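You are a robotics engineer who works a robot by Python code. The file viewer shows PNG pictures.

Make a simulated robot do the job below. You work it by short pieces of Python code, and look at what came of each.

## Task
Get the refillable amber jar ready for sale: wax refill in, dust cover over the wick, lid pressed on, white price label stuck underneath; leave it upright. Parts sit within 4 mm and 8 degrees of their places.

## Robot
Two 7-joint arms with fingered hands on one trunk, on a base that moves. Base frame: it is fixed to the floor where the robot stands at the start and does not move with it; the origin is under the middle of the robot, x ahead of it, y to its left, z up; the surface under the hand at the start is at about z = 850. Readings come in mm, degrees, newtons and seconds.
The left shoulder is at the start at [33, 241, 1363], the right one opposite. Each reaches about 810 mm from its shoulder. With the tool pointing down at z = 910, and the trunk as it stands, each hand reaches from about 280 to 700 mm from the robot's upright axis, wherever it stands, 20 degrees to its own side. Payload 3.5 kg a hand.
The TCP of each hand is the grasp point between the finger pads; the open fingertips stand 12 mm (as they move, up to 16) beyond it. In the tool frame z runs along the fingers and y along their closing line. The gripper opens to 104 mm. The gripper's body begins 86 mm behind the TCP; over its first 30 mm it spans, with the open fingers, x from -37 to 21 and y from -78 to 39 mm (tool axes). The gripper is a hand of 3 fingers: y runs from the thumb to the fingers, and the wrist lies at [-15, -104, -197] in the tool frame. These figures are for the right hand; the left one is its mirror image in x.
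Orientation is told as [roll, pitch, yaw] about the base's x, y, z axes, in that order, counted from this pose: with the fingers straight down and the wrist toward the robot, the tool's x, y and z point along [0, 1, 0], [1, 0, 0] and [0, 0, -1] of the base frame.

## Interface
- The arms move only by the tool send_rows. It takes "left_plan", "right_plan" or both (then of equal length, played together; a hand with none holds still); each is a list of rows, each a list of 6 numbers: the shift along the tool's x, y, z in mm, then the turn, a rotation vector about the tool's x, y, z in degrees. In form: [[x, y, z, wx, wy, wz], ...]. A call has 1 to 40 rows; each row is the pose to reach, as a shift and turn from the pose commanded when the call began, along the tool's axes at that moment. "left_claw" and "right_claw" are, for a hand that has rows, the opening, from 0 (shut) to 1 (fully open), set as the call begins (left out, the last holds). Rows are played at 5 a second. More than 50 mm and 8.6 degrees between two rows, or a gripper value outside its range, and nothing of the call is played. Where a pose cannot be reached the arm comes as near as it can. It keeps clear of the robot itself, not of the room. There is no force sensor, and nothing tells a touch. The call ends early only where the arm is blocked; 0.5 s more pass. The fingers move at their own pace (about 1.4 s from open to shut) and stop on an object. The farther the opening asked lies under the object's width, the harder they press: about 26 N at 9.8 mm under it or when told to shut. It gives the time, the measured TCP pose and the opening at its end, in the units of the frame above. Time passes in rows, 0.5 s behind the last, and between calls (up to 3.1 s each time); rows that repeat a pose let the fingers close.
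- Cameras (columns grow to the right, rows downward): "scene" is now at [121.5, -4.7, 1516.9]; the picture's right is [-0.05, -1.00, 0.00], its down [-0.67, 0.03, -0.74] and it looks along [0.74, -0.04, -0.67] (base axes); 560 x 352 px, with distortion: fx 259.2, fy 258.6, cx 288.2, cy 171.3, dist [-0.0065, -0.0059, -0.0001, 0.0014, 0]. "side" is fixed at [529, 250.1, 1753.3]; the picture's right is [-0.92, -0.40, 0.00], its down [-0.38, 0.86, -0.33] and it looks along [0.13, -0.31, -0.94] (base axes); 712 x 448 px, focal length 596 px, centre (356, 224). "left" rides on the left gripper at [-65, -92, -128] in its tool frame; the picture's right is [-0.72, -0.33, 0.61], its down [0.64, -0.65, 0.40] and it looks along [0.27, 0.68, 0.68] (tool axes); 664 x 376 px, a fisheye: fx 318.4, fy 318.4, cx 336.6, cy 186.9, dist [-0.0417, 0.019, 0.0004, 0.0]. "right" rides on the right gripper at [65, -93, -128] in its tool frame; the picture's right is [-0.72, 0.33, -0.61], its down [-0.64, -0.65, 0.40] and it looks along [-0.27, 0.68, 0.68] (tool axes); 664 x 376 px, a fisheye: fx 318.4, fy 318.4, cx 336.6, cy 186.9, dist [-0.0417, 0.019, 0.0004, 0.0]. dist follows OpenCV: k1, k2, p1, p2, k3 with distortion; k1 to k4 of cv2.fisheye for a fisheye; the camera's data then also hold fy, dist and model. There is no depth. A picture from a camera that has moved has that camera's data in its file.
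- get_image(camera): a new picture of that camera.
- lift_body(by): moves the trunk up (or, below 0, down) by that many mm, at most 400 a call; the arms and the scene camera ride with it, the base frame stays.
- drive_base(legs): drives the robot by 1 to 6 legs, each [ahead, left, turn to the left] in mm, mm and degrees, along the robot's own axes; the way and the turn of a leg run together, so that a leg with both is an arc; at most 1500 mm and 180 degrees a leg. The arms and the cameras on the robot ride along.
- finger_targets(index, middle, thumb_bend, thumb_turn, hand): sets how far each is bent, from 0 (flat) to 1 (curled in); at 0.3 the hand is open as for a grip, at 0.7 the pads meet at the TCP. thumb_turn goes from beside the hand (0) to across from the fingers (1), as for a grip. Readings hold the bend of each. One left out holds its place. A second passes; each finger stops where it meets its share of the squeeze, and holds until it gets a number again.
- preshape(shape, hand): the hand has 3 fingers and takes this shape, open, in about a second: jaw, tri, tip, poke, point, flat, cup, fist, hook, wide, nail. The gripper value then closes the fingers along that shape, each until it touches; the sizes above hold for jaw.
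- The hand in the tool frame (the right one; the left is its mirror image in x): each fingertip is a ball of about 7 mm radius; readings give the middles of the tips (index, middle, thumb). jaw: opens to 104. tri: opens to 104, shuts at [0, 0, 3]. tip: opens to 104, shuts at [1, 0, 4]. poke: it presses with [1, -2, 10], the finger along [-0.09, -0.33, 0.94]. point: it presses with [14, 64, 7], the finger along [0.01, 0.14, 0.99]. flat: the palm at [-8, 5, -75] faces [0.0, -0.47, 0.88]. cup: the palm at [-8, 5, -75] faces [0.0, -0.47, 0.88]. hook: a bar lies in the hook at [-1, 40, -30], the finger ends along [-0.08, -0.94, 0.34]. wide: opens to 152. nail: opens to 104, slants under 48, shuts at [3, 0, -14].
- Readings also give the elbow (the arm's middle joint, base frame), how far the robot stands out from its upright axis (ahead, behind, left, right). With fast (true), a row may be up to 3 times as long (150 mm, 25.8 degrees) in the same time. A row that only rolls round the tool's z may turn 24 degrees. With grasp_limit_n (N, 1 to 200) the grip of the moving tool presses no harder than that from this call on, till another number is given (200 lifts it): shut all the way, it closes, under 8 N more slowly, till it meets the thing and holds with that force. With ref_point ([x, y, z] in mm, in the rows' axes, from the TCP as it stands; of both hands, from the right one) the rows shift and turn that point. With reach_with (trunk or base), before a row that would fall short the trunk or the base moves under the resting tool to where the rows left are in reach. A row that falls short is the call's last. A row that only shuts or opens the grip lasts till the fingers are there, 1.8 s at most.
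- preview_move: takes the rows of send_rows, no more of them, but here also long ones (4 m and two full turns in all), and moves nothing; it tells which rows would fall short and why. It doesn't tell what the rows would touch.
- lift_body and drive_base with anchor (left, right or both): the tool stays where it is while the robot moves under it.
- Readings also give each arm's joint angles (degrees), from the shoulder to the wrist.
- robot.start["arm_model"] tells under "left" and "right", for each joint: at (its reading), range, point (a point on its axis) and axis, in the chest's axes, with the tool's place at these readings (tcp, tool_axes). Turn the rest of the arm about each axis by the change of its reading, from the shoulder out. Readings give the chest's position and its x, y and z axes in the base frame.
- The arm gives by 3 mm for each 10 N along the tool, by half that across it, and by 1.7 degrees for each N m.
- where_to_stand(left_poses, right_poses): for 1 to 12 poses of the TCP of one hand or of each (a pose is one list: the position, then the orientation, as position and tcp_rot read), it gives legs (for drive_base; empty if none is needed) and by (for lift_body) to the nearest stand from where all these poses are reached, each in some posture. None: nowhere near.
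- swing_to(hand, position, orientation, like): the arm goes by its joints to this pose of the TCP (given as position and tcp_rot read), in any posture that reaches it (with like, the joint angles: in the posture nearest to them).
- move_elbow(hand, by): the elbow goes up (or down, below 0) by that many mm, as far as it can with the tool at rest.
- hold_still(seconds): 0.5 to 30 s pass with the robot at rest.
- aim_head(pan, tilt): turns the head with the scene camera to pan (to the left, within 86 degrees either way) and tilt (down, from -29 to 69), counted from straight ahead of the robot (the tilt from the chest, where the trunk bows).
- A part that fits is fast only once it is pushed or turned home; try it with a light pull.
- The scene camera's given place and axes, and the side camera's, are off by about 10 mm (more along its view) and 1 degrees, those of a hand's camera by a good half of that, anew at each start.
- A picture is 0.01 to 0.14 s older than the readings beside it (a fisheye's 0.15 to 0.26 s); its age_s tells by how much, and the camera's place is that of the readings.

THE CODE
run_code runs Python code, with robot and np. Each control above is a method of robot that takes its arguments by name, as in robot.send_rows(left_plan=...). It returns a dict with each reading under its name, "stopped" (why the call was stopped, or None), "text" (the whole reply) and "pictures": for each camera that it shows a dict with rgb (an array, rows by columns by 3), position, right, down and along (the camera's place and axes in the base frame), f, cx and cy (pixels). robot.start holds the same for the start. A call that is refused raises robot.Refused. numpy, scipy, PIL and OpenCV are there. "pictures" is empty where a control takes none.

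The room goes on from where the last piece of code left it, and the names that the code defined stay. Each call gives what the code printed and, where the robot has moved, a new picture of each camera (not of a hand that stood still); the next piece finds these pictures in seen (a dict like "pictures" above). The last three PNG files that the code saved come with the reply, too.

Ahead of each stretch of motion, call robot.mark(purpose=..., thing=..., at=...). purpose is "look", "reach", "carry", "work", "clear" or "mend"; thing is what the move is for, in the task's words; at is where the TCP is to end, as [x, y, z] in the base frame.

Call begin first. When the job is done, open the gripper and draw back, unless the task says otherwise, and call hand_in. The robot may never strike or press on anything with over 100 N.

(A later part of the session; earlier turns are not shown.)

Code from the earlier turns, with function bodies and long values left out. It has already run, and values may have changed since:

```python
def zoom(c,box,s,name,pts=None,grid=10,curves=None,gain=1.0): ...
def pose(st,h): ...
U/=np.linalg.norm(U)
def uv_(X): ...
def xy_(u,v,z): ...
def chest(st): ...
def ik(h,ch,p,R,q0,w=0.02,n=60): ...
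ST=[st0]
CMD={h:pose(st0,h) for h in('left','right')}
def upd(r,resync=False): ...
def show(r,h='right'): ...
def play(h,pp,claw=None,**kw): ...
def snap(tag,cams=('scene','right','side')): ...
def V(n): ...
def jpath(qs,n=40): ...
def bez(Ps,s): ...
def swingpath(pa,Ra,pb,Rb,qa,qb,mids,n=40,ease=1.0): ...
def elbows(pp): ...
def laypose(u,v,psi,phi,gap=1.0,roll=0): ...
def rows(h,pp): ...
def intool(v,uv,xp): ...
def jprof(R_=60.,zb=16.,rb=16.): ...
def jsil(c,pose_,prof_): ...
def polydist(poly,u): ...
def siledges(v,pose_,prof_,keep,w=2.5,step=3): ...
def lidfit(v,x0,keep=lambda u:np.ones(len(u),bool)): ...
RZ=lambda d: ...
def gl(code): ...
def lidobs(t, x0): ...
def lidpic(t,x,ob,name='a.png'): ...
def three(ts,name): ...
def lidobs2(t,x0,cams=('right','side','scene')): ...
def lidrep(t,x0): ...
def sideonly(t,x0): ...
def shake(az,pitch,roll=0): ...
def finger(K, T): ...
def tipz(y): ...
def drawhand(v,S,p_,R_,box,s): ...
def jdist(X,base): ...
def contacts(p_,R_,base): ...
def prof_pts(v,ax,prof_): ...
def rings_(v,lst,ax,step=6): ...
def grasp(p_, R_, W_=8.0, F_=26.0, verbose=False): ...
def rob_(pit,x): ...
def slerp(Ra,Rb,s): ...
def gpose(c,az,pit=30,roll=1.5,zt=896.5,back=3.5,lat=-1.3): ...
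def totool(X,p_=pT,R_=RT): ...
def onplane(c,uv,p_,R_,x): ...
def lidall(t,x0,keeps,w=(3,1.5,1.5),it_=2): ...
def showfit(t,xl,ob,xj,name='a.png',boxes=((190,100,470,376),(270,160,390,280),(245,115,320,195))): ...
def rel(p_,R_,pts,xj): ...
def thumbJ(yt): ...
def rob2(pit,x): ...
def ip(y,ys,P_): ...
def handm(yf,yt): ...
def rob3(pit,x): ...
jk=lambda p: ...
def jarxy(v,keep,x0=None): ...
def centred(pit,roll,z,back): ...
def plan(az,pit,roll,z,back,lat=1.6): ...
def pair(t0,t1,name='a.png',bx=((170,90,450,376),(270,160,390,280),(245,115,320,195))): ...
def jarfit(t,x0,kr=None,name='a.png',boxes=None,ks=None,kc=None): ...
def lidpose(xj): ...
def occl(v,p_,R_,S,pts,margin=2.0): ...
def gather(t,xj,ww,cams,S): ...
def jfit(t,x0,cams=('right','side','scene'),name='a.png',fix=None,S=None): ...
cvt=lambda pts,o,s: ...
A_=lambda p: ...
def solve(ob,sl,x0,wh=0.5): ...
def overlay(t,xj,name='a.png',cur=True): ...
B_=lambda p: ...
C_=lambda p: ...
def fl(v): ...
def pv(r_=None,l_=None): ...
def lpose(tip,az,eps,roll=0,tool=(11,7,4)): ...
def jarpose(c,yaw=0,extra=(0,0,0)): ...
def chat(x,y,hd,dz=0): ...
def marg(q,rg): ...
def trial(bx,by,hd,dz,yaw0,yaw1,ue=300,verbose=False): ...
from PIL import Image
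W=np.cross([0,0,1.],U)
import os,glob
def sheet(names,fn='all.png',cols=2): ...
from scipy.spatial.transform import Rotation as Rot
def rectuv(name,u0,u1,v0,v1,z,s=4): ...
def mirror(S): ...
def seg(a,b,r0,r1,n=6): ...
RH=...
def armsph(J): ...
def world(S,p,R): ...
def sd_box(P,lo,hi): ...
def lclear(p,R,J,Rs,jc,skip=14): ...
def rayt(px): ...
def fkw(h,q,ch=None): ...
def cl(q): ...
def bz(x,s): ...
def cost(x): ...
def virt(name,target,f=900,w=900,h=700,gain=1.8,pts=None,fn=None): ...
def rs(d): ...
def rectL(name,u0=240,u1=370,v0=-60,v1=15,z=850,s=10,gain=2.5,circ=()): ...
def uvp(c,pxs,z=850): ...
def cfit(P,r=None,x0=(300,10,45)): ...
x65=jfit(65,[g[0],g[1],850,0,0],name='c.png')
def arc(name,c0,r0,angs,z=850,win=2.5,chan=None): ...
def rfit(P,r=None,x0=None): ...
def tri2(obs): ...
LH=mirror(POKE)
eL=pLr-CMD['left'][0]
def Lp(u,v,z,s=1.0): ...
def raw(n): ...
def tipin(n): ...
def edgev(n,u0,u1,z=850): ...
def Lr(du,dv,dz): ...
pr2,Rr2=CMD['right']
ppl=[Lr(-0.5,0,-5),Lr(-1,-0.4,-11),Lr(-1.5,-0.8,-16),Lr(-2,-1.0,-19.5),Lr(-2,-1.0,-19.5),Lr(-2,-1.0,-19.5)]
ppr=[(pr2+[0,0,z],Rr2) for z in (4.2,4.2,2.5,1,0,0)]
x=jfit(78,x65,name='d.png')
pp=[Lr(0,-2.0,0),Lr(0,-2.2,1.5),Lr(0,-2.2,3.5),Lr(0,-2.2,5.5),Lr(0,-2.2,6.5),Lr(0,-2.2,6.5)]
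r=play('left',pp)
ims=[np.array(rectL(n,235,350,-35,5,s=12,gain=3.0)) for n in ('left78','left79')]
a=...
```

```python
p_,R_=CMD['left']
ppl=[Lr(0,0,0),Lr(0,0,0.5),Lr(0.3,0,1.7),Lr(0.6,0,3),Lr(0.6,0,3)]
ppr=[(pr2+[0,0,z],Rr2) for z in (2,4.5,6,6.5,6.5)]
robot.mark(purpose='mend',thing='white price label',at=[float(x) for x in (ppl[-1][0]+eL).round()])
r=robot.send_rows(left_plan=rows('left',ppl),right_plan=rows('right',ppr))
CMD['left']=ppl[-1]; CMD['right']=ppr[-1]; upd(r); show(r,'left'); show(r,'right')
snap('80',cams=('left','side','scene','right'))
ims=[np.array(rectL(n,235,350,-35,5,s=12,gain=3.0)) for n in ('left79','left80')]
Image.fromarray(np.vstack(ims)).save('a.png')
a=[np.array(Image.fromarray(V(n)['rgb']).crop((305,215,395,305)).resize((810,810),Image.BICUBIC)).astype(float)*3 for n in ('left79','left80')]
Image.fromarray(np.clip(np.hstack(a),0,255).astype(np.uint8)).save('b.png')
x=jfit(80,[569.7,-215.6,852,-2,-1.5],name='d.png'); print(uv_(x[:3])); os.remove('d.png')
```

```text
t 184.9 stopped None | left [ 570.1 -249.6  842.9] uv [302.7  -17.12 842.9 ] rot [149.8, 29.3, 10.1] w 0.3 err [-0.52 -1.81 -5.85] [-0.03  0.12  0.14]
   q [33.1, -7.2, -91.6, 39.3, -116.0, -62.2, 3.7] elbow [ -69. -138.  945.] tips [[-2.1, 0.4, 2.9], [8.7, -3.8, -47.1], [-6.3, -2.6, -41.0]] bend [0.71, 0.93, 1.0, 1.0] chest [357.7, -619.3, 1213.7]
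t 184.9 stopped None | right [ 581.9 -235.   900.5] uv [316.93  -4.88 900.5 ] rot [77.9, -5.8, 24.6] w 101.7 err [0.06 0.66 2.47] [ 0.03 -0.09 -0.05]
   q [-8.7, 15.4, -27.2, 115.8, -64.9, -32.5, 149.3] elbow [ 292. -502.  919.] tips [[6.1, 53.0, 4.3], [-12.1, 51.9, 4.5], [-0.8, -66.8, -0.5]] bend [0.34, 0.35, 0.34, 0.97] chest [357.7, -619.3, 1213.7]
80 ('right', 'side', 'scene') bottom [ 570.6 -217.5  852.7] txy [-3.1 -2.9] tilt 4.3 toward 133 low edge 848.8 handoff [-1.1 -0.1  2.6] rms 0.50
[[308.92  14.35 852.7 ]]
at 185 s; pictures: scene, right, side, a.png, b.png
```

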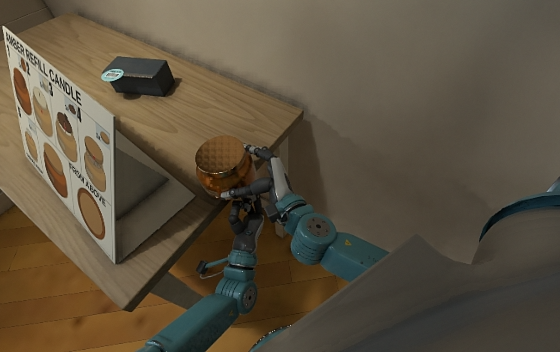

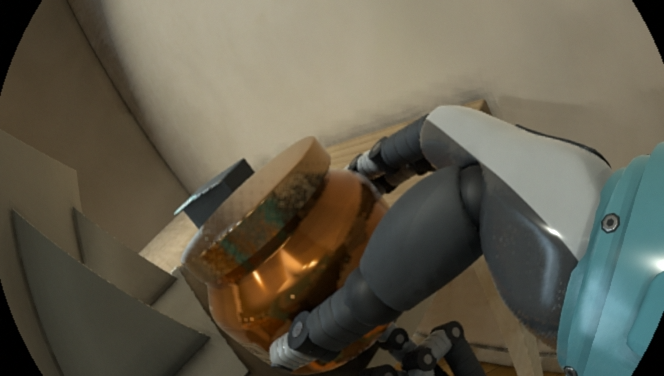

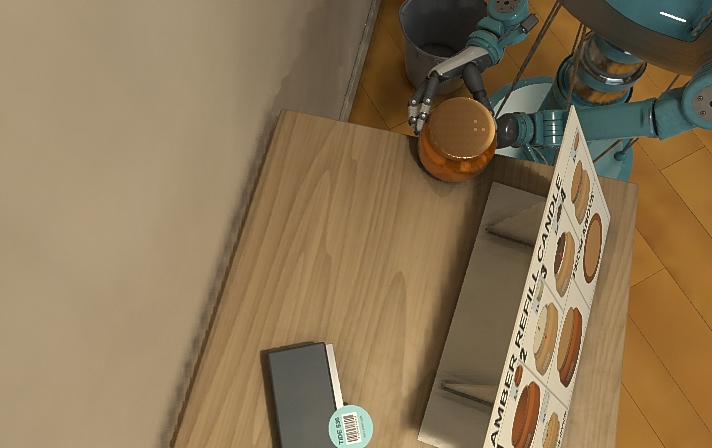

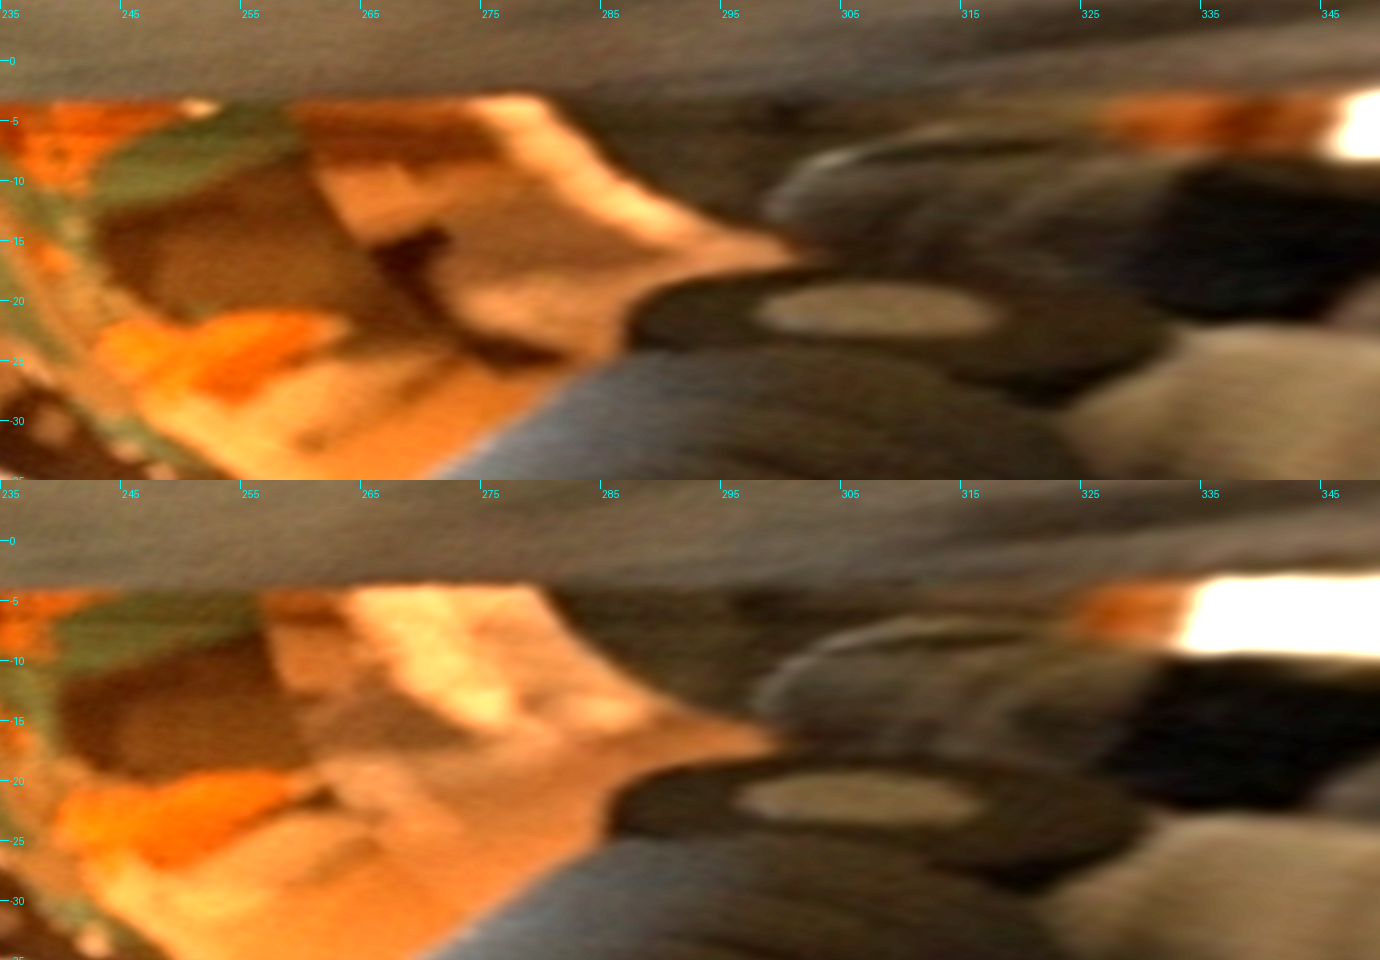

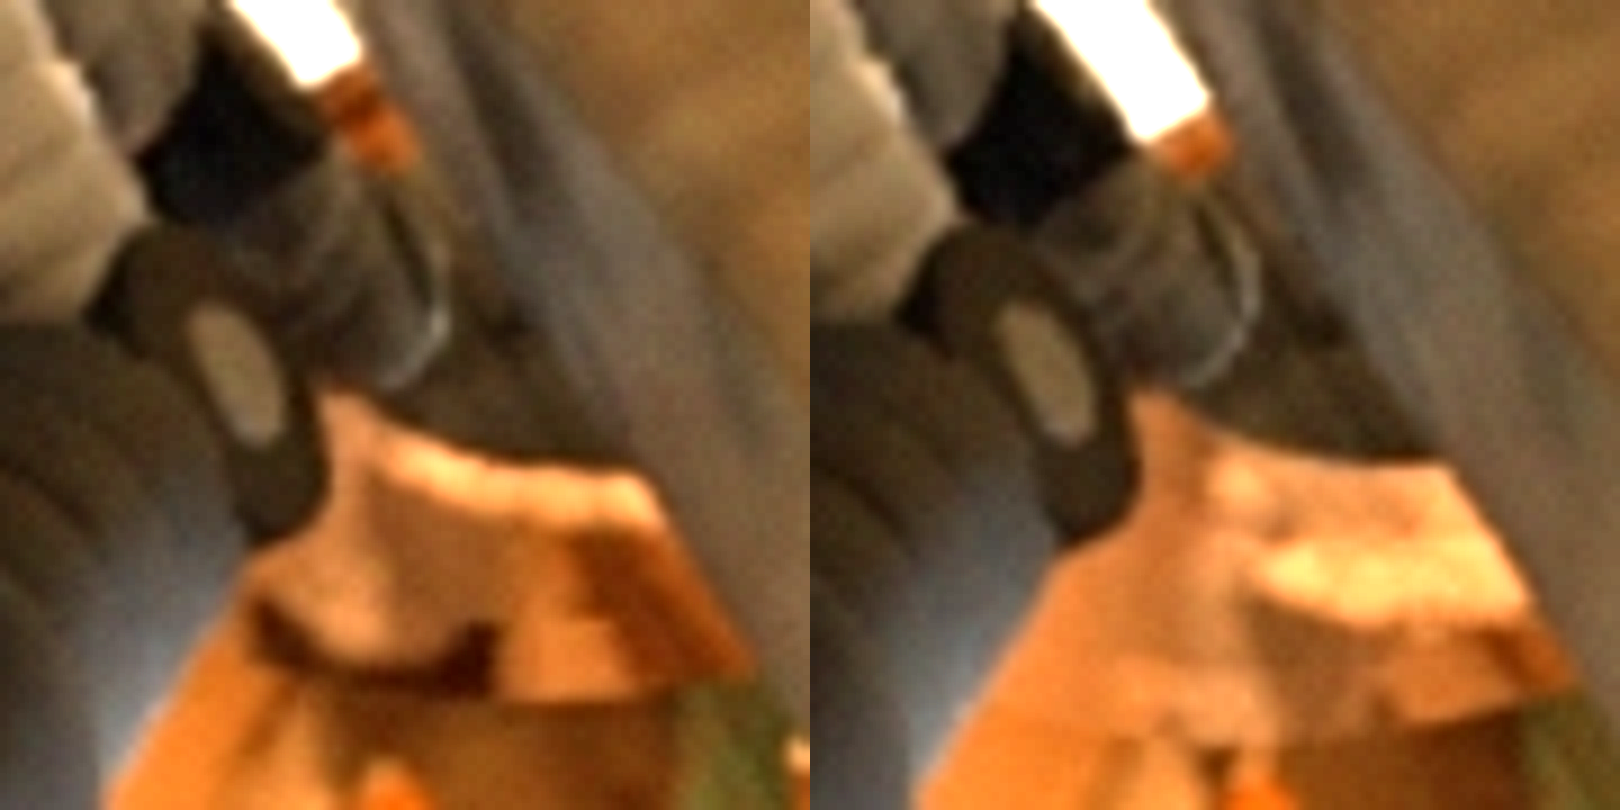

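```python
p_,R_=CMD['left']; pr3,Rr3=CMD['right']
ch=chest(ST[0]); q=ST[0]['right_joint angles']
way=[(0,0,0),(1,5,0.5),(5,20,0.5),(16,42,0.5),(34,64,0),(56,85,-1.5),(78,102,-3.5),(94,113,-5.2),(100,117,-6.2)]
ppr=[(pr3+U*a+W*b+[0,0,z],Rr3) for a,b,z in way]
ppl=[Lr(0,0,-4),Lr(-1,-2,-9)]+[Lr(-2,-4,-12)]*7
for p,R in ppr[::2]:
    o=ik('right',ch,p,R,q); q=o[0]; print(uv_(p).round(),q.round(),uv_(o[2]).round()[[3,5]])
print(robot.preview_move(right_plan=rows('right',ppr))['text'])
sheet(['right17','right18','right19','right27','right28','right29','right30','right31'],'a.png',cols=2)
```

```text
[[317.  -6. 898.]] [ -9.  15. -27. 115. -65. -32. 150.] [[ 292. -500.  921.]
 [ 262. -222.  914.]]
[[322.  14. 899.]] [ -5.  14. -28. 113. -63. -33. 148.] [[ 296. -480.  917.]
 [ 267. -202.  915.]]
[[351.  58. 898.]] [  4.  14. -27. 105. -57. -31. 146.] [[ 314. -437.  914.]
 [ 296. -158.  914.]]
[[395.  96. 895.]] [ 13.  15. -25.  95. -53. -27. 148.] [[ 338. -399.  921.]
 [ 340. -120.  911.]]
[[417. 111. 892.]] [ 16.  15. -24.  90. -52. -24. 149.] [[ 347. -384.  925.]
 [ 362. -105.  908.]]
every row is in reach
right fingertips at the last pose, as now bent (base frame): [[705.0, -75.0, 903.0], [707.0, -78.0, 885.0], [600.0, -131.0, 885.0]]
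at 185 s; pictures: scene, side, a.png
```

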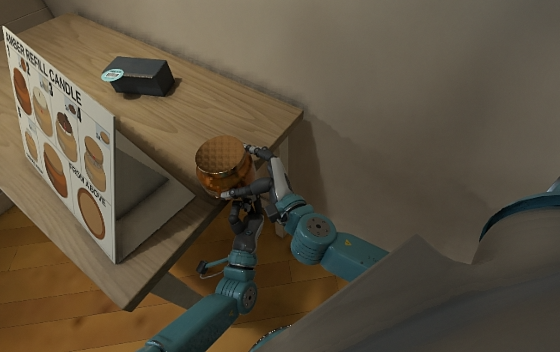

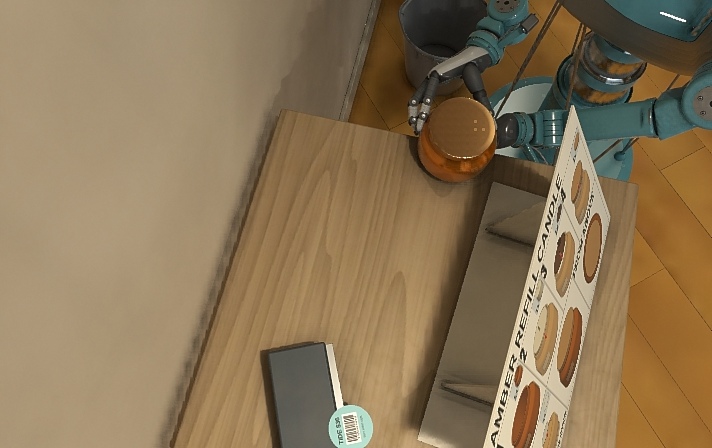

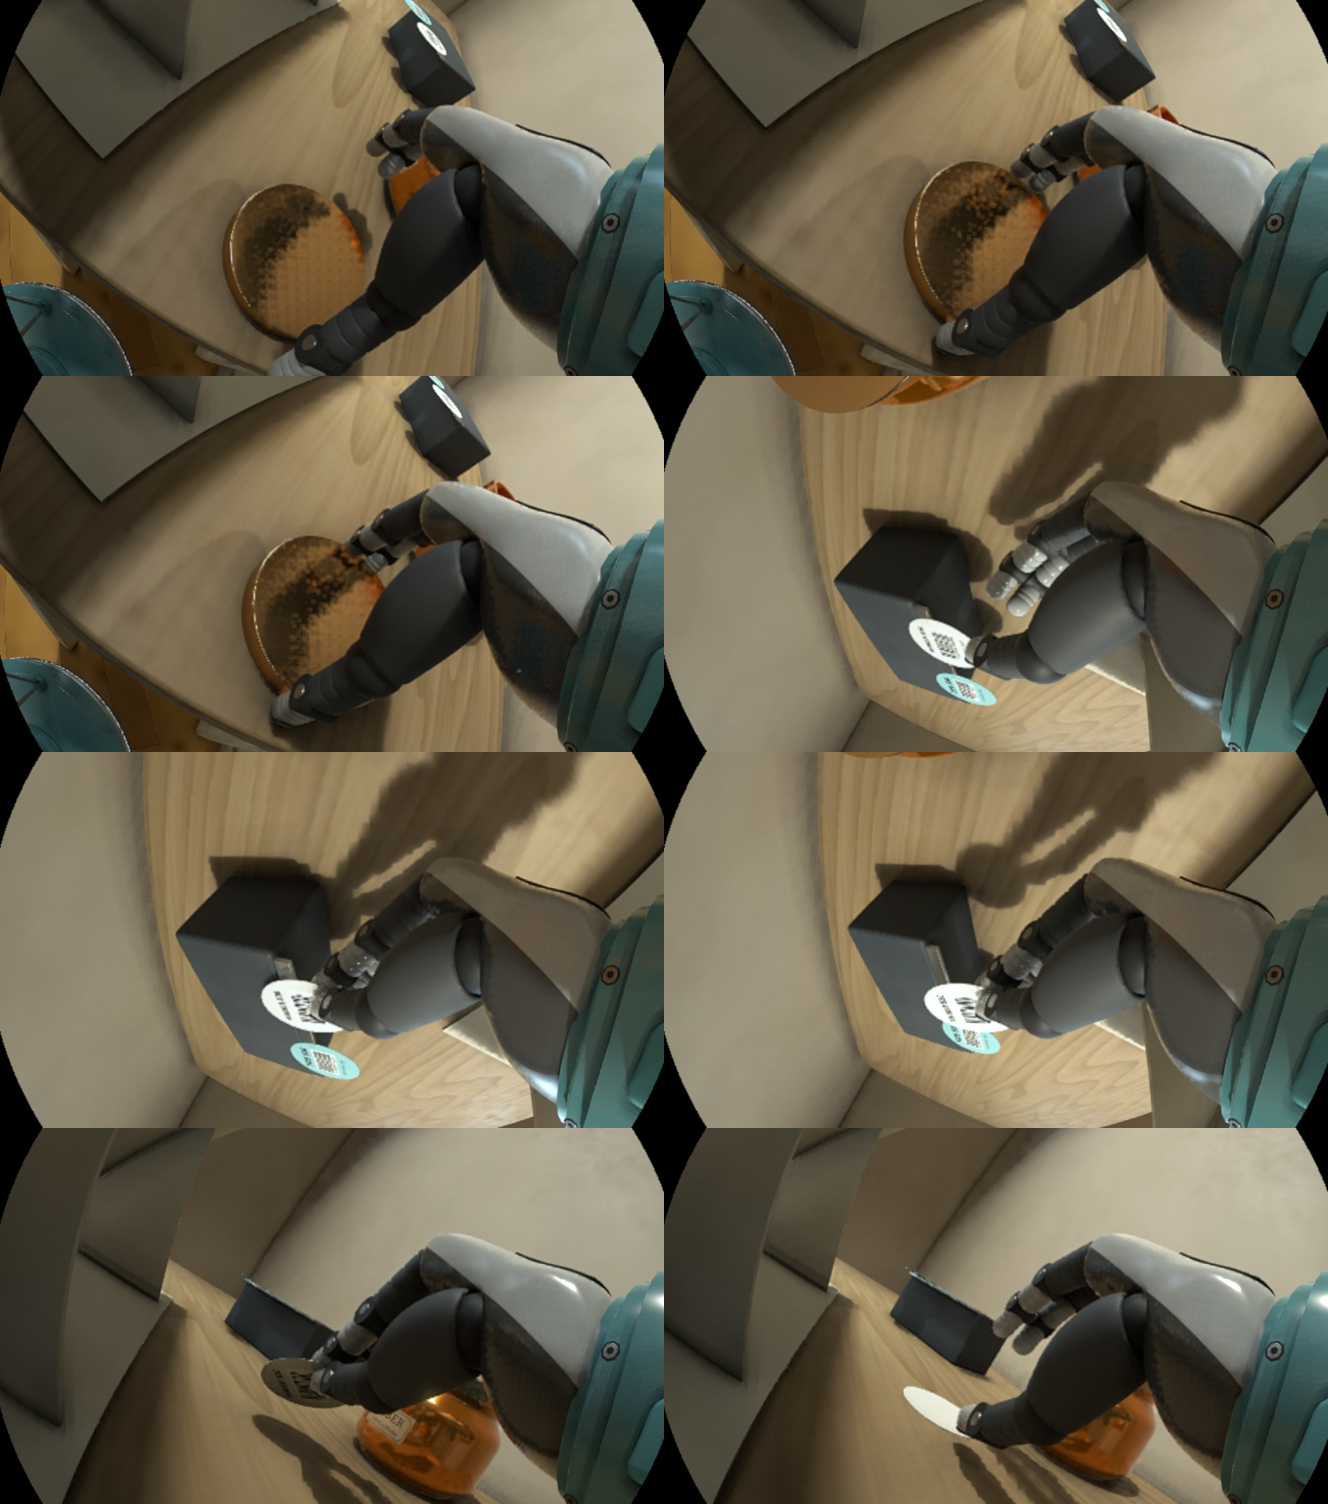

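```python
robot.mark(purpose='mend',thing='white price label',at=[float(x) for x in ppr[-1][0].round()])
r=robot.send_rows(left_plan=rows('left',ppl),right_plan=rows('right',ppr))
CMD['left']=ppl[-1]; CMD['right']=ppr[-1]; upd(r); show(r,'left'); show(r,'right')
snap('81',cams=('left','side','scene','right'))
g=xy_(408,131,850)
x81=jfit(81,[g[0],g[1],850,0,0],name='c.png'); print(uv_(x81[:3]))
zoom(V('side81'),(410,100,520,190),10,'a.png',gain=1.2)
zoom(V('scene81'),(200,160,280,230),13,'b.png',gain=1.6)
```

```text
t 187.2 stopped None | left [ 569.2 -251.5  835.7] uv [301.47 -18.83 835.7 ] rot [150.0, 29.0, 10.1] w 0.3 err [-0.17  0.58 -1.05] [ 0.19 -0.15  0.04]
   q [32.5, -9.7, -92.5, 33.5, -116.9, -64.6, 6.6] elbow [ -62. -142.  947.] tips [[-2.1, 0.4, 2.9], [8.7, -3.8, -47.1], [-6.3, -2.6, -41.0]] bend [0.71, 0.93, 1.0, 1.0] chest [357.4, -619.7, 1213.8]
t 187.2 stopped None | right [ 659.8 -103.2  892.7] uv [417.26 110.76 892.7 ] rot [78.1, -5.6, 24.9] w 101.6 err [ 0.63 -0.61  0.87] [0.13 0.17 0.27]
   q [16.5, 15.6, -23.9, 89.3, -52.4, -23.7, 149.5] elbow [ 349. -384.  924.] tips [[6.1, 53.0, 4.3], [-12.6, 51.3, 5.4], [0.9, -66.5, -0.9]] bend [0.34, 0.36, 0.34, 0.96] chest [357.4, -619.7, 1213.8]
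81 ('right', 'side', 'scene') bottom [644.8 -83.7 851. ] txy [-0.5 -1.1] tilt 1.2 toward 157 low edge 849.9 handoff [ 2.  -0.8 -0.4] rms 0.59
[[406.05 132.59 850.98]]
at 187 s; pictures: scene, right, left, side, c.png, a.png, b.png
```

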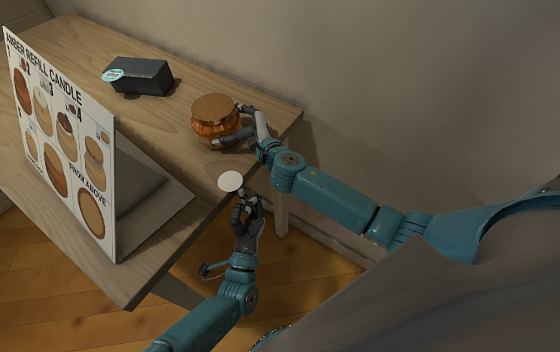

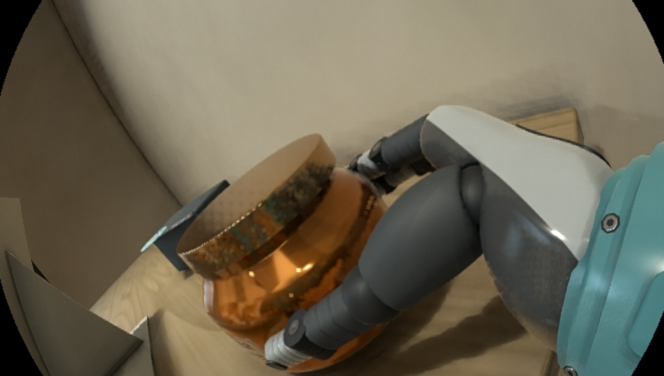

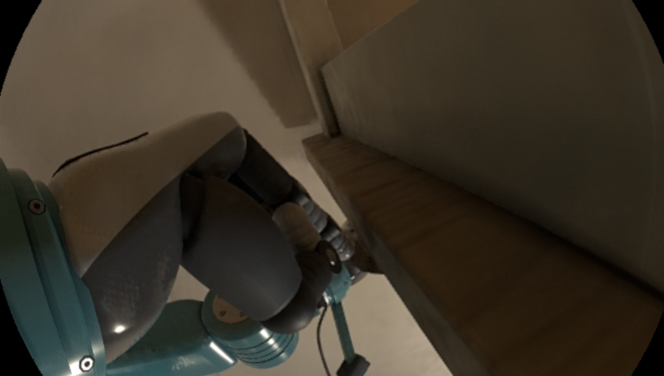

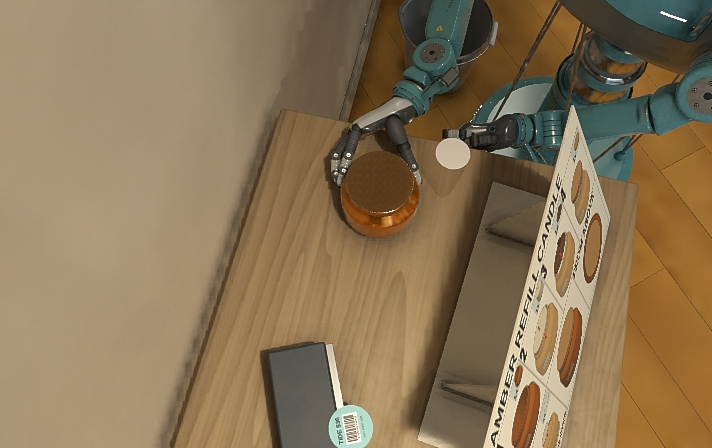

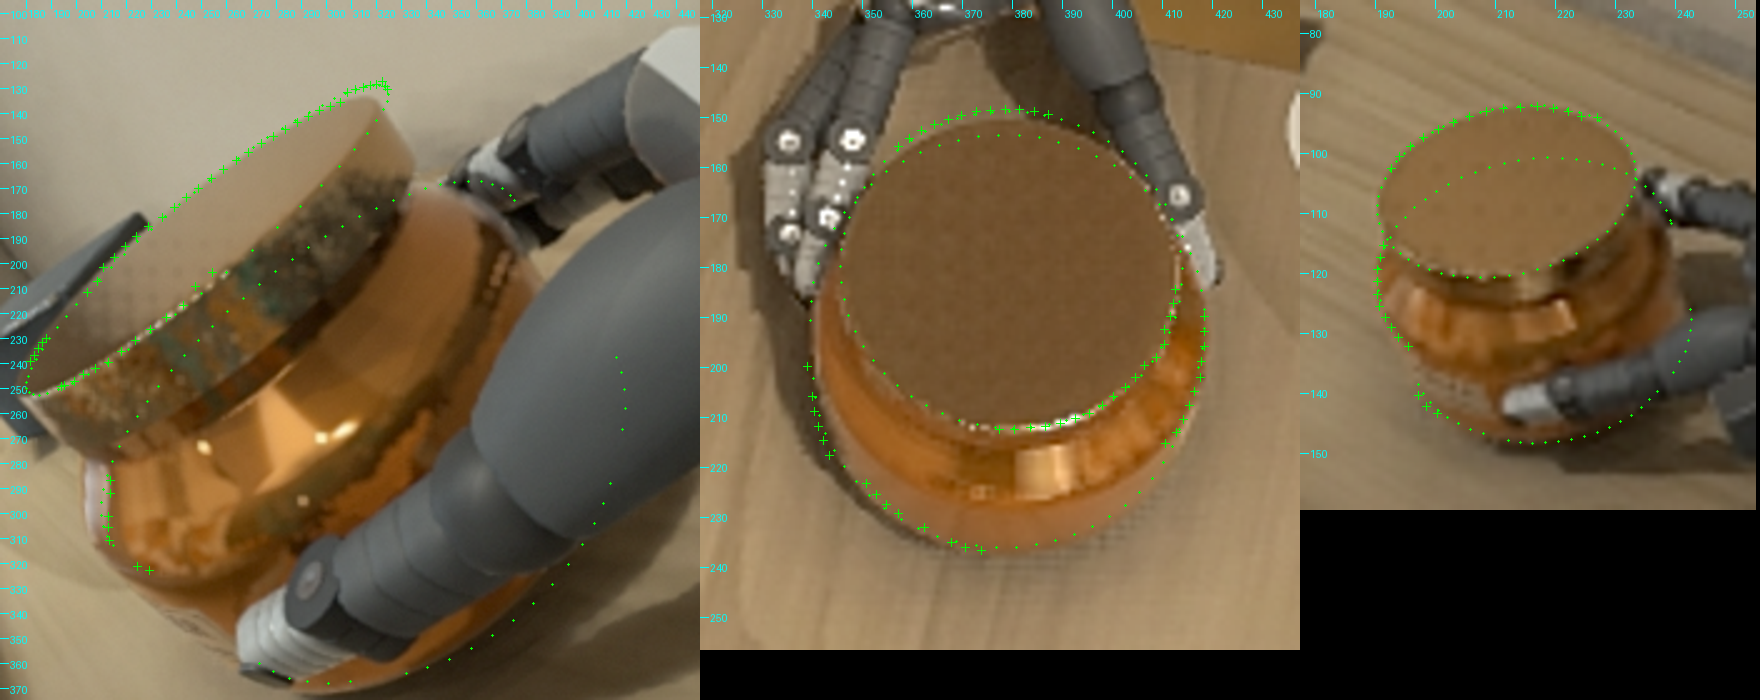

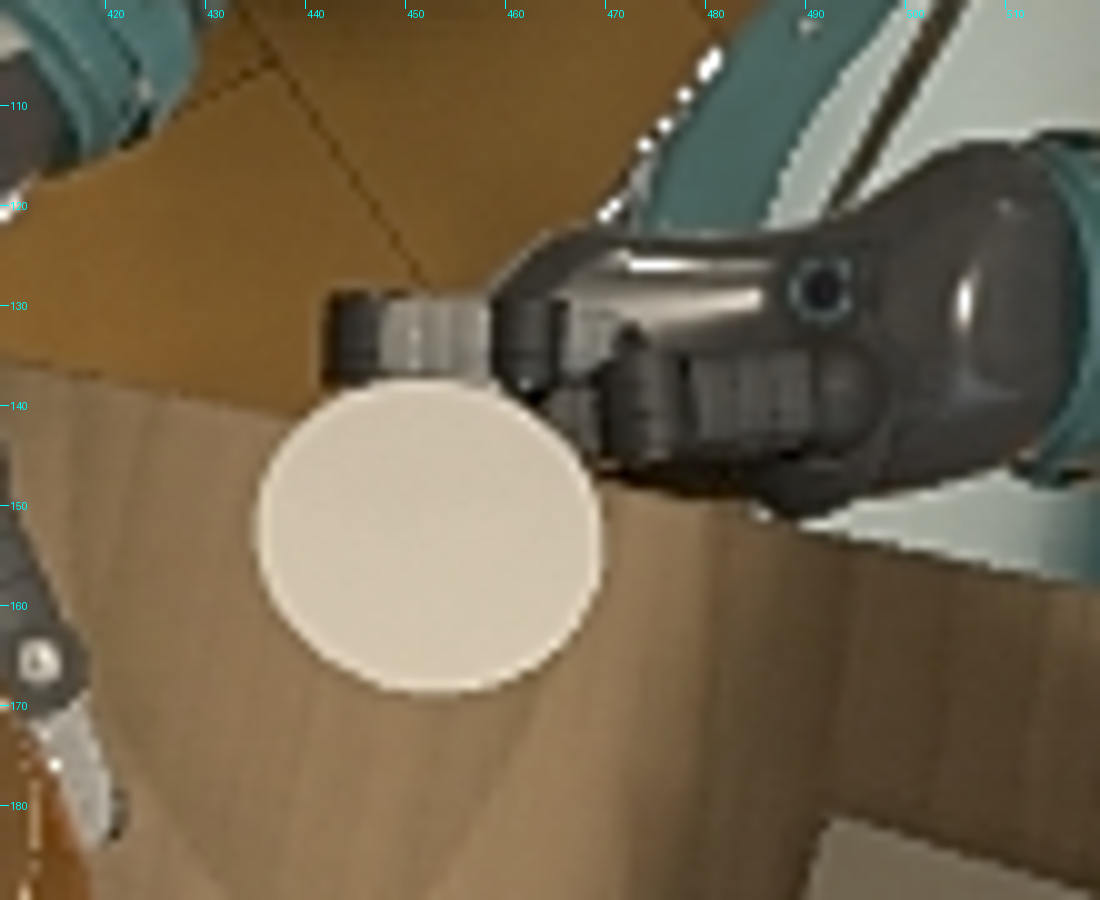

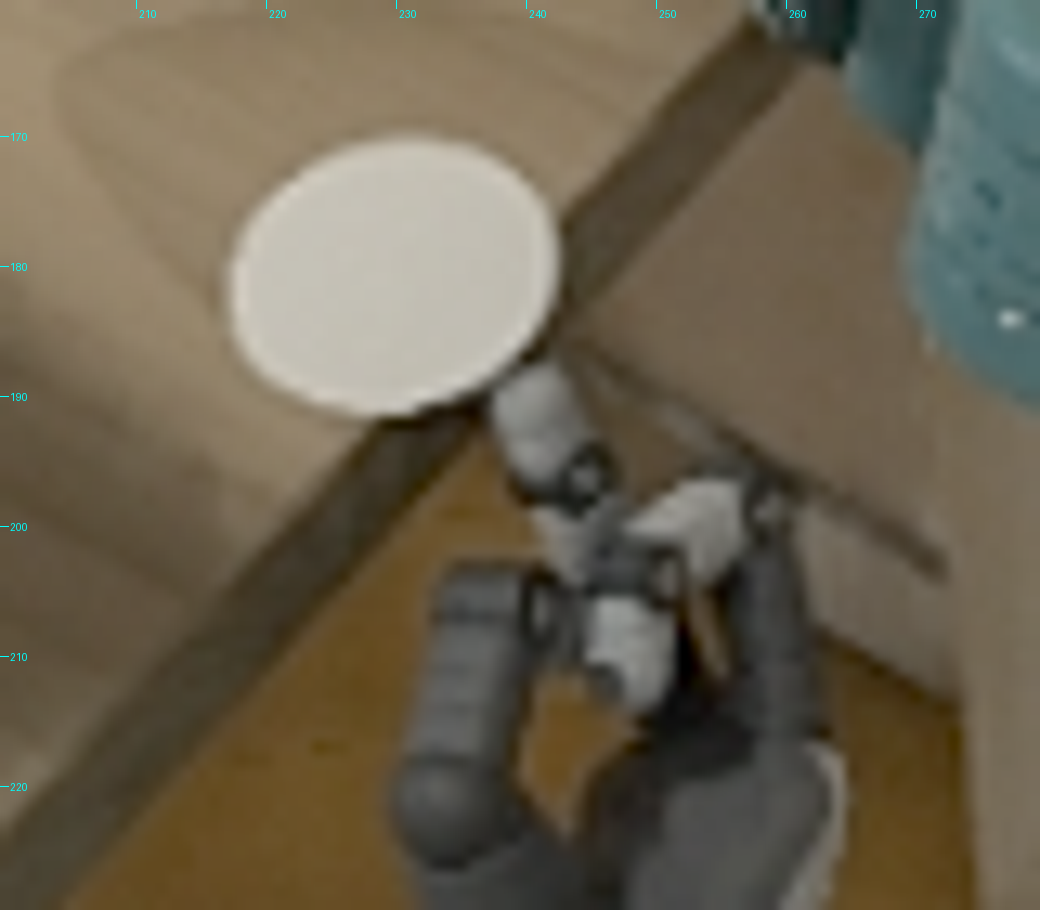

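```python
for n in ('side81','scene81'):
    c=V(n); g=xy_(307,15,850.6)
    A_=arc(n,(307,15),29,np.arange(0,360,10),z=850.6,win=4)
    print(n,rfit(A_,None,(307,15,29)),'edge',edgev(n,350,365),edgev(n,240,265))
p_,R_=CMD['left']
pp=[Lr(-12,0,0),Lr(-32,1.5,1),Lr(-44,3,6),Lr(-47,3.5,12),Lr(-48,3.5,16)]
robot.mark(purpose='look',thing='table edge beside the white price label',at=[float(x) for x in (pp[-1][0]+eL).round()])
r=play('left',pp)
snap('82',cams=('left','side','scene'))
pL,RL=pose(ST[0],'left'); tipw=pL+RL@np.array(r['left_fingertips'][0]); print(uv_(tipw))
```

```text
side81 (array([304.77,  16.96,  28.87]), 0.13) edge 2.0 -1.1999999999999993
scene81 (array([305.04,  14.43,  28.9 ]), 0.13) edge -1.9000000000000004 -3.3000000000000007
t 188.7 stopped None | left [ 521.8 -257.7  851.6] uv [253.73 -16.41 851.6 ] rot [149.9, 29.2, 10.1] w 0.3 err [ 0.28 -0.43 -1.15] [0.07 0.03 0.09]
   q [31.1, 5.6, -90.8, 58.4, -115.0, -60.4, -3.2] elbow [-136. -115.  936.] tips [[-2.1, 0.4, 2.9], [8.7, -3.8, -47.1], [-6.3, -2.6, -41.0]] bend [0.71, 0.93, 1.0, 1.0] chest [357.4, -619.9, 1213.8]
[[254.8  -13.14 852.68]]
at 189 s; pictures: scene, left, side
```

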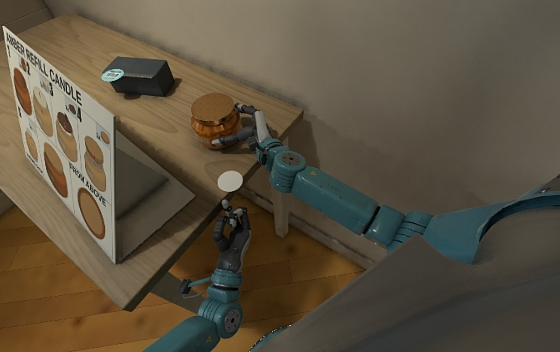

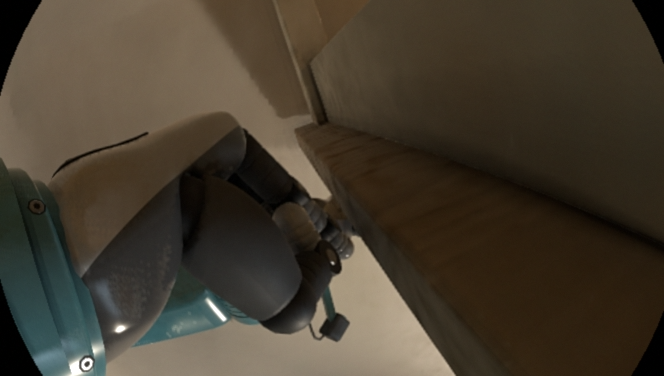

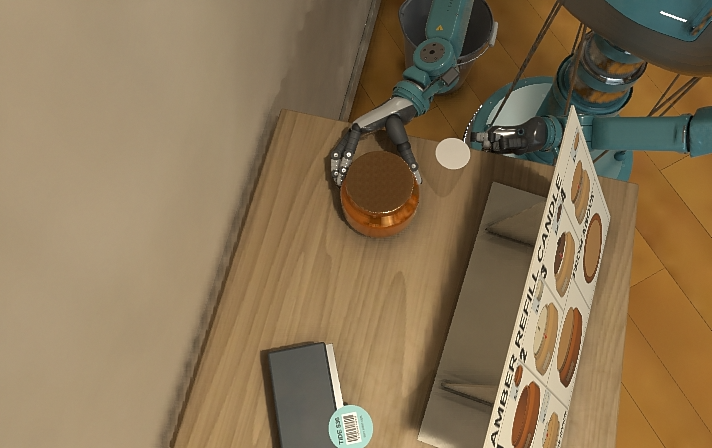

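```python
ch=chest(ST[0]); qL=np.array(ST[0]['left_joint angles'])
TIPH=seg((12,28,-77),(7,30,-34),10,8.5)+seg((7,30,-34),(3,22,-12),7.5,8)+seg((3,22,-12),(1,19,4),7.5,7)\
   +seg((-10,31,-75),(-14,50,-36),10,9)+seg((-14,50,-36),(-11,58,4),9,8)\
   +seg((6,-29,-92),(1,-40,-50),14.5,13)+seg((1,-40,-50),(0,-19,3),11,8)\
   +[((-3,20,-85),24),((-8,-30,-90),24),((-8,-20,-115),35),((-12,-60,-150),42),((-15,-104,-197),48),((65,-93,-128),26),((30,-100,-150),22)]
LHpoke=LH; LH=mirror(TIPH)
pRr,RRr=pose(ST[0],'right'); oR=fkw('right',np.array(ST[0]['right_joint angles']),ch); RsN=world(RH,pRr,RRr)+armsph(oR[2])
jc=xy_(408,135,850)
PT=np.array([-1,0,4.])
for az in (55,70,85,100):
  for eps in (0,10,20):
    for roll in (0,):
        p,R=lpose(xy_(305,-11,850.3),az,eps,roll,PT)
        o=ik('left',ch,p,R,qL,n=150)
        o2=ik('left',ch,p,R,[11,0,-56,76,-108,-28,-66],n=150)
        for oo in (o,o2):
            print(az,eps,roll,oo[0].round(),round(oo[1],1),lclear(p,R,oo[2],RsN,jc),uv_(oo[2])[3].round())
```

```text
55 0 0 [  32.   -0.  -76.   92.  -21.  -70. -118.] 0.0 {'table': 12, 'tabletip': 3, 'card': 74, 'leg': 134, 'right': 52, 'jar': 112} [-103. -117.  941.]
55 0 0 [   4.  -17.  -45.   92.  -36.  -52. -153.] 0.0 {'table': 12, 'tabletip': 3, 'card': 74, 'leg': 134, 'right': 52, 'jar': 112} [ -86. -266.  928.]
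55 10 0 [  22.   -1.  -70.   88.  -40.  -57. -116.] 0.0 {'table': 9, 'tabletip': 1, 'card': 75, 'leg': 117, 'right': 55, 'jar': 115} [-117. -161.  923.]
55 10 0 [  -1.  -17.  -42.   88.  -48.  -36. -146.] 0.0 {'table': 9, 'tabletip': 1, 'card': 75, 'leg': 117, 'right': 55, 'jar': 115} [ -94. -287.  929.]
55 20 0 [  15.   -4.  -64.   81.  -62.  -44. -106.] 0.0 {'table': 6, 'tabletip': -2, 'card': 75, 'leg': 102, 'right': 57, 'jar': 107} [-121. -196.  917.]
55 20 0 [  -5.  -22.  -34.   81.  -76.  -17. -126.] 0.0 {'table': 6, 'tabletip': -2, 'card': 75, 'leg': 102, 'right': 57, 'jar': 107} [ -84. -311.  938.]
70 0 0 [  20.  -14.  -64.   81.  -40.  -73. -117.] 0.0 {'table': 14, 'tabletip': 3, 'card': 75, 'leg': 160, 'right': 31, 'jar': 112} [ -62. -195.  936.]
70 0 0 [   6.  -23.  -49.   81.  -54.  -60. -130.] 0.0 {'table': 14, 'tabletip': 3, 'card': 75, 'leg': 160, 'right': 31, 'jar': 112} [ -52. -268.  942.]
70 10 0 [  14.  -15.  -61.   76.  -58.  -62. -110.] 0.0 {'table': 11, 'tabletip': 0, 'card': 76, 'leg': 149, 'right': 38, 'jar': 114} [ -69. -224.  931.]
70 10 0 [   3.  -23.  -47.   76.  -71.  -49. -118.] 0.0 {'table': 11, 'tabletip': 0, 'card': 76, 'leg': 149, 'right': 38, 'jar': 114} [ -59. -282.  941.]
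70 20 0 [ 13. -16. -60.  68. -75. -56. -96.] 0.0 {'table': 7, 'tabletip': -3, 'card': 76, 'leg': 140, 'right': 45, 'jar': 104} [ -69. -231.  931.]
70 20 0 [  3. -23. -46.  68. -92. -43. -98.] 0.0 {'table': 7, 'tabletip': -3, 'card': 76, 'leg': 140, 'right': 45, 'jar': 104} [ -59. -281.  941.]
85 0 0 [ 28. -23. -69.  65. -41. -84. -99.] 0.0 {'table': 14, 'tabletip': 3, 'card': 76, 'leg': 190, 'right': 0, 'jar': 111} [ -12. -190.  965.]
85 0 0 [ 28. -23. -69.  65. -41. -84. -99.] 0.0 {'table': 14, 'tabletip': 3, 'card': 76, 'leg': 190, 'right': 0, 'jar': 111} [ -12. -190.  965.]
85 10 0 [ 29. -23. -75.  58. -48. -82. -89.] 0.1 {'table': 13, 'tabletip': 0, 'card': 76, 'leg': 184, 'right': 2, 'jar': 112} [ -10. -188.  967.]
85 10 0 [ 29. -23. -75.  58. -48. -82. -89.] 0.0 {'table': 13, 'tabletip': 0, 'card': 76, 'leg': 184, 'right': 2, 'jar': 112} [ -10. -188.  967.]
85 20 0 [ 35. -23. -90.  50. -44. -86. -76.] 6.8 {'table': 9, 'tabletip': -3, 'card': 75, 'leg': 179, 'right': 10, 'jar': 102} [  -2. -171.  976.]
85 20 0 [ 35. -23. -90.  50. -44. -86. -76.] 6.8 {'table': 9, 'tabletip': -3, 'card': 75, 'leg': 179, 'right': 10, 'jar': 102} [  -2. -171.  976.]
100 0 0 [  52.  -23.  -97.   58.   -1. -101.  -70.] 47.8 {'table': 14, 'tabletip': 3, 'card': 76, 'leg': 191, 'right': -39, 'jar': 111} [  23. -115. 1021.]
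100 0 0 [ 43. -23. -84.  58. -19. -99. -80.] 47.4 {'table': 14, 'tabletip': 3, 'card': 76, 'leg': 188, 'right': -39, 'jar': 111} [  12. -141.  997.]
100 10 0 [  47.  -23.  -98.   55.  -15. -101.  -71.] 58.7 {'table': 14, 'tabletip': 0, 'card': 75, 'leg': 187, 'right': -52, 'jar': 110} [  15. -133. 1004.]
100 10 0 [  47.  -23.  -97.   55.  -16. -101.  -71.] 58.9 {'table': 14, 'tabletip': 0, 'card': 75, 'leg': 187, 'right': -52, 'jar': 110} [  15. -133. 1004.]
100 20 0 [ 41. -23. -96.  50. -31. -99. -72.] 70.7 {'table': 9, 'tabletip': -3, 'card': 73, 'leg': 185, 'right': -39, 'jar': 102} [   7. -151.  990.]
100 20 0 [  43.  -23. -100.   52.  -26.  -99.  -70.] 70.1 {'table': 9, 'tabletip': -3, 'card': 73, 'leg': 186, 'right': -39, 'jar': 102} [   9. -147.  992.]
at 189 s; pictures: none, as the robot has not moved
```

```python
pLr,RLr=pose(ST[0],'left'); eL=np.array([0.2,-0.6,-1.1])
AZP,EPP=55,3
def Pp(u,v,z,az=None,eps=None,roll=0):
    p,R=lpose(xy_(u,v,z),AZP if az is None else az,EPP if eps is None else eps,roll,PT); return p-eL,R
pre=Pp(281,-38,851.5)
p_,R_=CMD['left']
n=8; pp=[]
for k in range(1,n+1):
    s=[0.1,0.235,0.37,0.505,0.64,0.775,0.9,1][k-1]
    pp.append((p_+(pre[0]-p_)*s-W*14*np.sin(np.pi*s),slerp(R_,pre[1],s)))
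print(np.degrees(Rot.from_matrix(R_.T@pre[1]).magnitude()))
q=qL; LH=LHpoke
for p,R in pp:
    o=ik('left',ch,p,R,q); q=o[0]; print(q.round(),round(o[1],1),lclear(p,R,o[2],RsN,jc),uv_(o[2])[3].round())
print(robot.preview_move(left_plan=rows('left',pp))['text'])
ppP=pp
```

```text
60.143196719822996
[  29.    9.  -88.   68. -110.  -52.  -14.] 0.0 {'table': 18, 'tabletip': 13, 'card': 56, 'leg': 24, 'right': 84, 'jar': 157} [-155. -114.  932.]
[  25.   11.  -82.   78. -101.  -43.  -31.] 0.0 {'table': 23, 'tabletip': 21, 'card': 65, 'leg': 38, 'right': 82, 'jar': 162} [-173. -126.  926.]
[ 19.  11. -75.  85. -88. -36. -52.] 0.0 {'table': 34, 'tabletip': 28, 'card': 73, 'leg': 52, 'right': 80, 'jar': 166} [-184. -148.  919.]
[ 15.  10. -70.  91. -70. -34. -77.] 0.0 {'table': 39, 'tabletip': 32, 'card': 78, 'leg': 69, 'right': 75, 'jar': 169} [-186. -168.  914.]
[ 15.   8. -70.  95. -54. -41. -97.] 0.0 {'table': 41, 'tabletip': 34, 'card': 81, 'leg': 87, 'right': 71, 'jar': 169} [-179. -173.  913.]
[  17.    6.  -71.   97.  -43.  -50. -110.] 0.0 {'table': 41, 'tabletip': 34, 'card': 82, 'leg': 105, 'right': 68, 'jar': 168} [-165. -170.  914.]
[  18.    3.  -71.   98.  -36.  -59. -118.] 0.0 {'table': 40, 'tabletip': 32, 'card': 82, 'leg': 123, 'right': 64, 'jar': 165} [-148. -169.  916.]
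[  19.    1.  -70.   98.  -33.  -66. -124.] 0.0 {'table': 39, 'tabletip': 31, 'card': 81, 'leg': 137, 'right': 59, 'jar': 162} [-132. -169.  919.]
every row is in reach
left fingertips at the last pose, as now bent (base frame): [[551.0, -275.0, 852.0], [531.0, -322.0, 853.0], [522.0, -308.0, 852.0]]
at 189 s; pictures: scene, side
```

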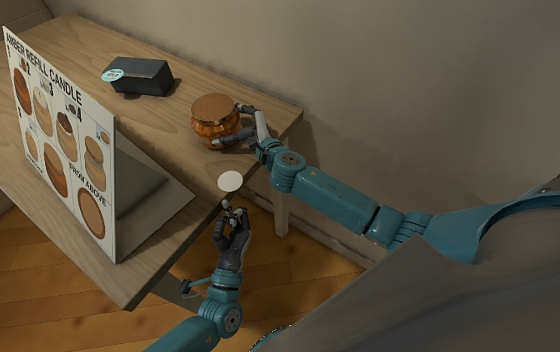

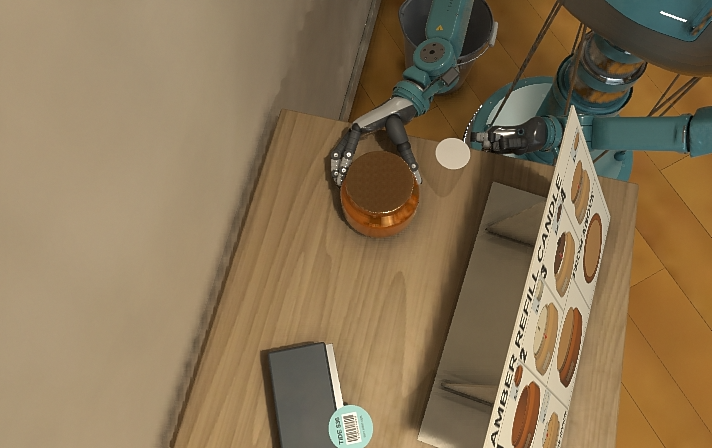

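```python
robot.mark(purpose='reach',thing='white price label',at=[float(x) for x in xy_(305,-11,851).round()])
r=play('left',ppP)
r=robot.preshape(shape='tip',hand='left'); upd(r); show(r,'left')
pp=[Pp(287,-31,851.5),Pp(293,-24,851.5),Pp(297,-19.5,851.5),Pp(299,-17.5,851.5),Pp(300,-16.5,851.5),Pp(300,-16.5,851.5)]
r=play('left',pp,claw=0.2)
snap('83',cams=('left','side','scene'))
pL,RL=pose(ST[0],'left'); print([uv_(pL+RL@np.array(x)).round(1) for x in r['left_fingertips']])
zoom(V('scene83'),(200,160,280,230),13,'b.png',gain=1.6)
zoom(V('left83'),(250,170,450,330),6,'a.png',gain=1.3)
```

```text
t 190.8 stopped None | left [ 550.5 -279.5  851.5] uv [278.04 -43.01 851.5 ] rot [-176.8, 86.7, 58.1] w 0.3 err [-0.34 -2.22 -0.89] [ 0.35 -0.02 -0.1 ]
   q [23.3, 1.9, -74.8, 97.7, -31.1, -68.5, -119.2] elbow [-133. -149.  923.] tips [[-2.1, 0.4, 2.9], [8.7, -3.8, -47.1], [-6.3, -2.6, -41.0]] bend [0.71, 0.93, 1.0, 1.0] chest [357.3, -619.7, 1213.6]
t 191.7 stopped None | left [ 551.5 -279.5  851.6] uv [279.02 -43.19 851.6 ] rot [-179.1, 86.6, 55.7] w 94.6 err [ 0.66 -2.22 -0.79] [ 0.36 -0.19 -0.2 ]
   q [23.3, 1.8, -74.8, 97.7, -31.2, -68.5, -119.1] elbow [-133. -149.  923.] tips [[-0.4, 53.4, 4.8], [8.7, -3.8, -47.1], [-1.5, -55.9, 3.4]] bend [0.33, 0.93, 0.34, 0.97] chest [357.4, -619.7, 1213.7]
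t 193.5 stopped None | left [ 566.  -254.5  849.4] uv [297.78 -21.21 849.4 ] rot [-179.1, 86.6, 55.7] w 23.7 err [ 0.34 -1.78 -2.99] [ 0.36 -0.19 -0.2 ]
   q [26.5, -0.4, -73.0, 92.5, -28.5, -65.8, -119.4] elbow [-112. -140.  931.] tips [[0.0, 15.8, 3.5], [8.8, -4.0, -48.4], [-0.1, -18.6, 3.3]] bend [0.63, 0.93, 0.61, 1.0] chest [357.4, -619.7, 1213.7]
[array([[300.9, -18.1, 833.8]]), array([[269.3, -61.5, 850.5]]), array([[299.3, -19.6, 868.2]])]
at 194 s; pictures: scene, right, left, side, b.png, a.png
```

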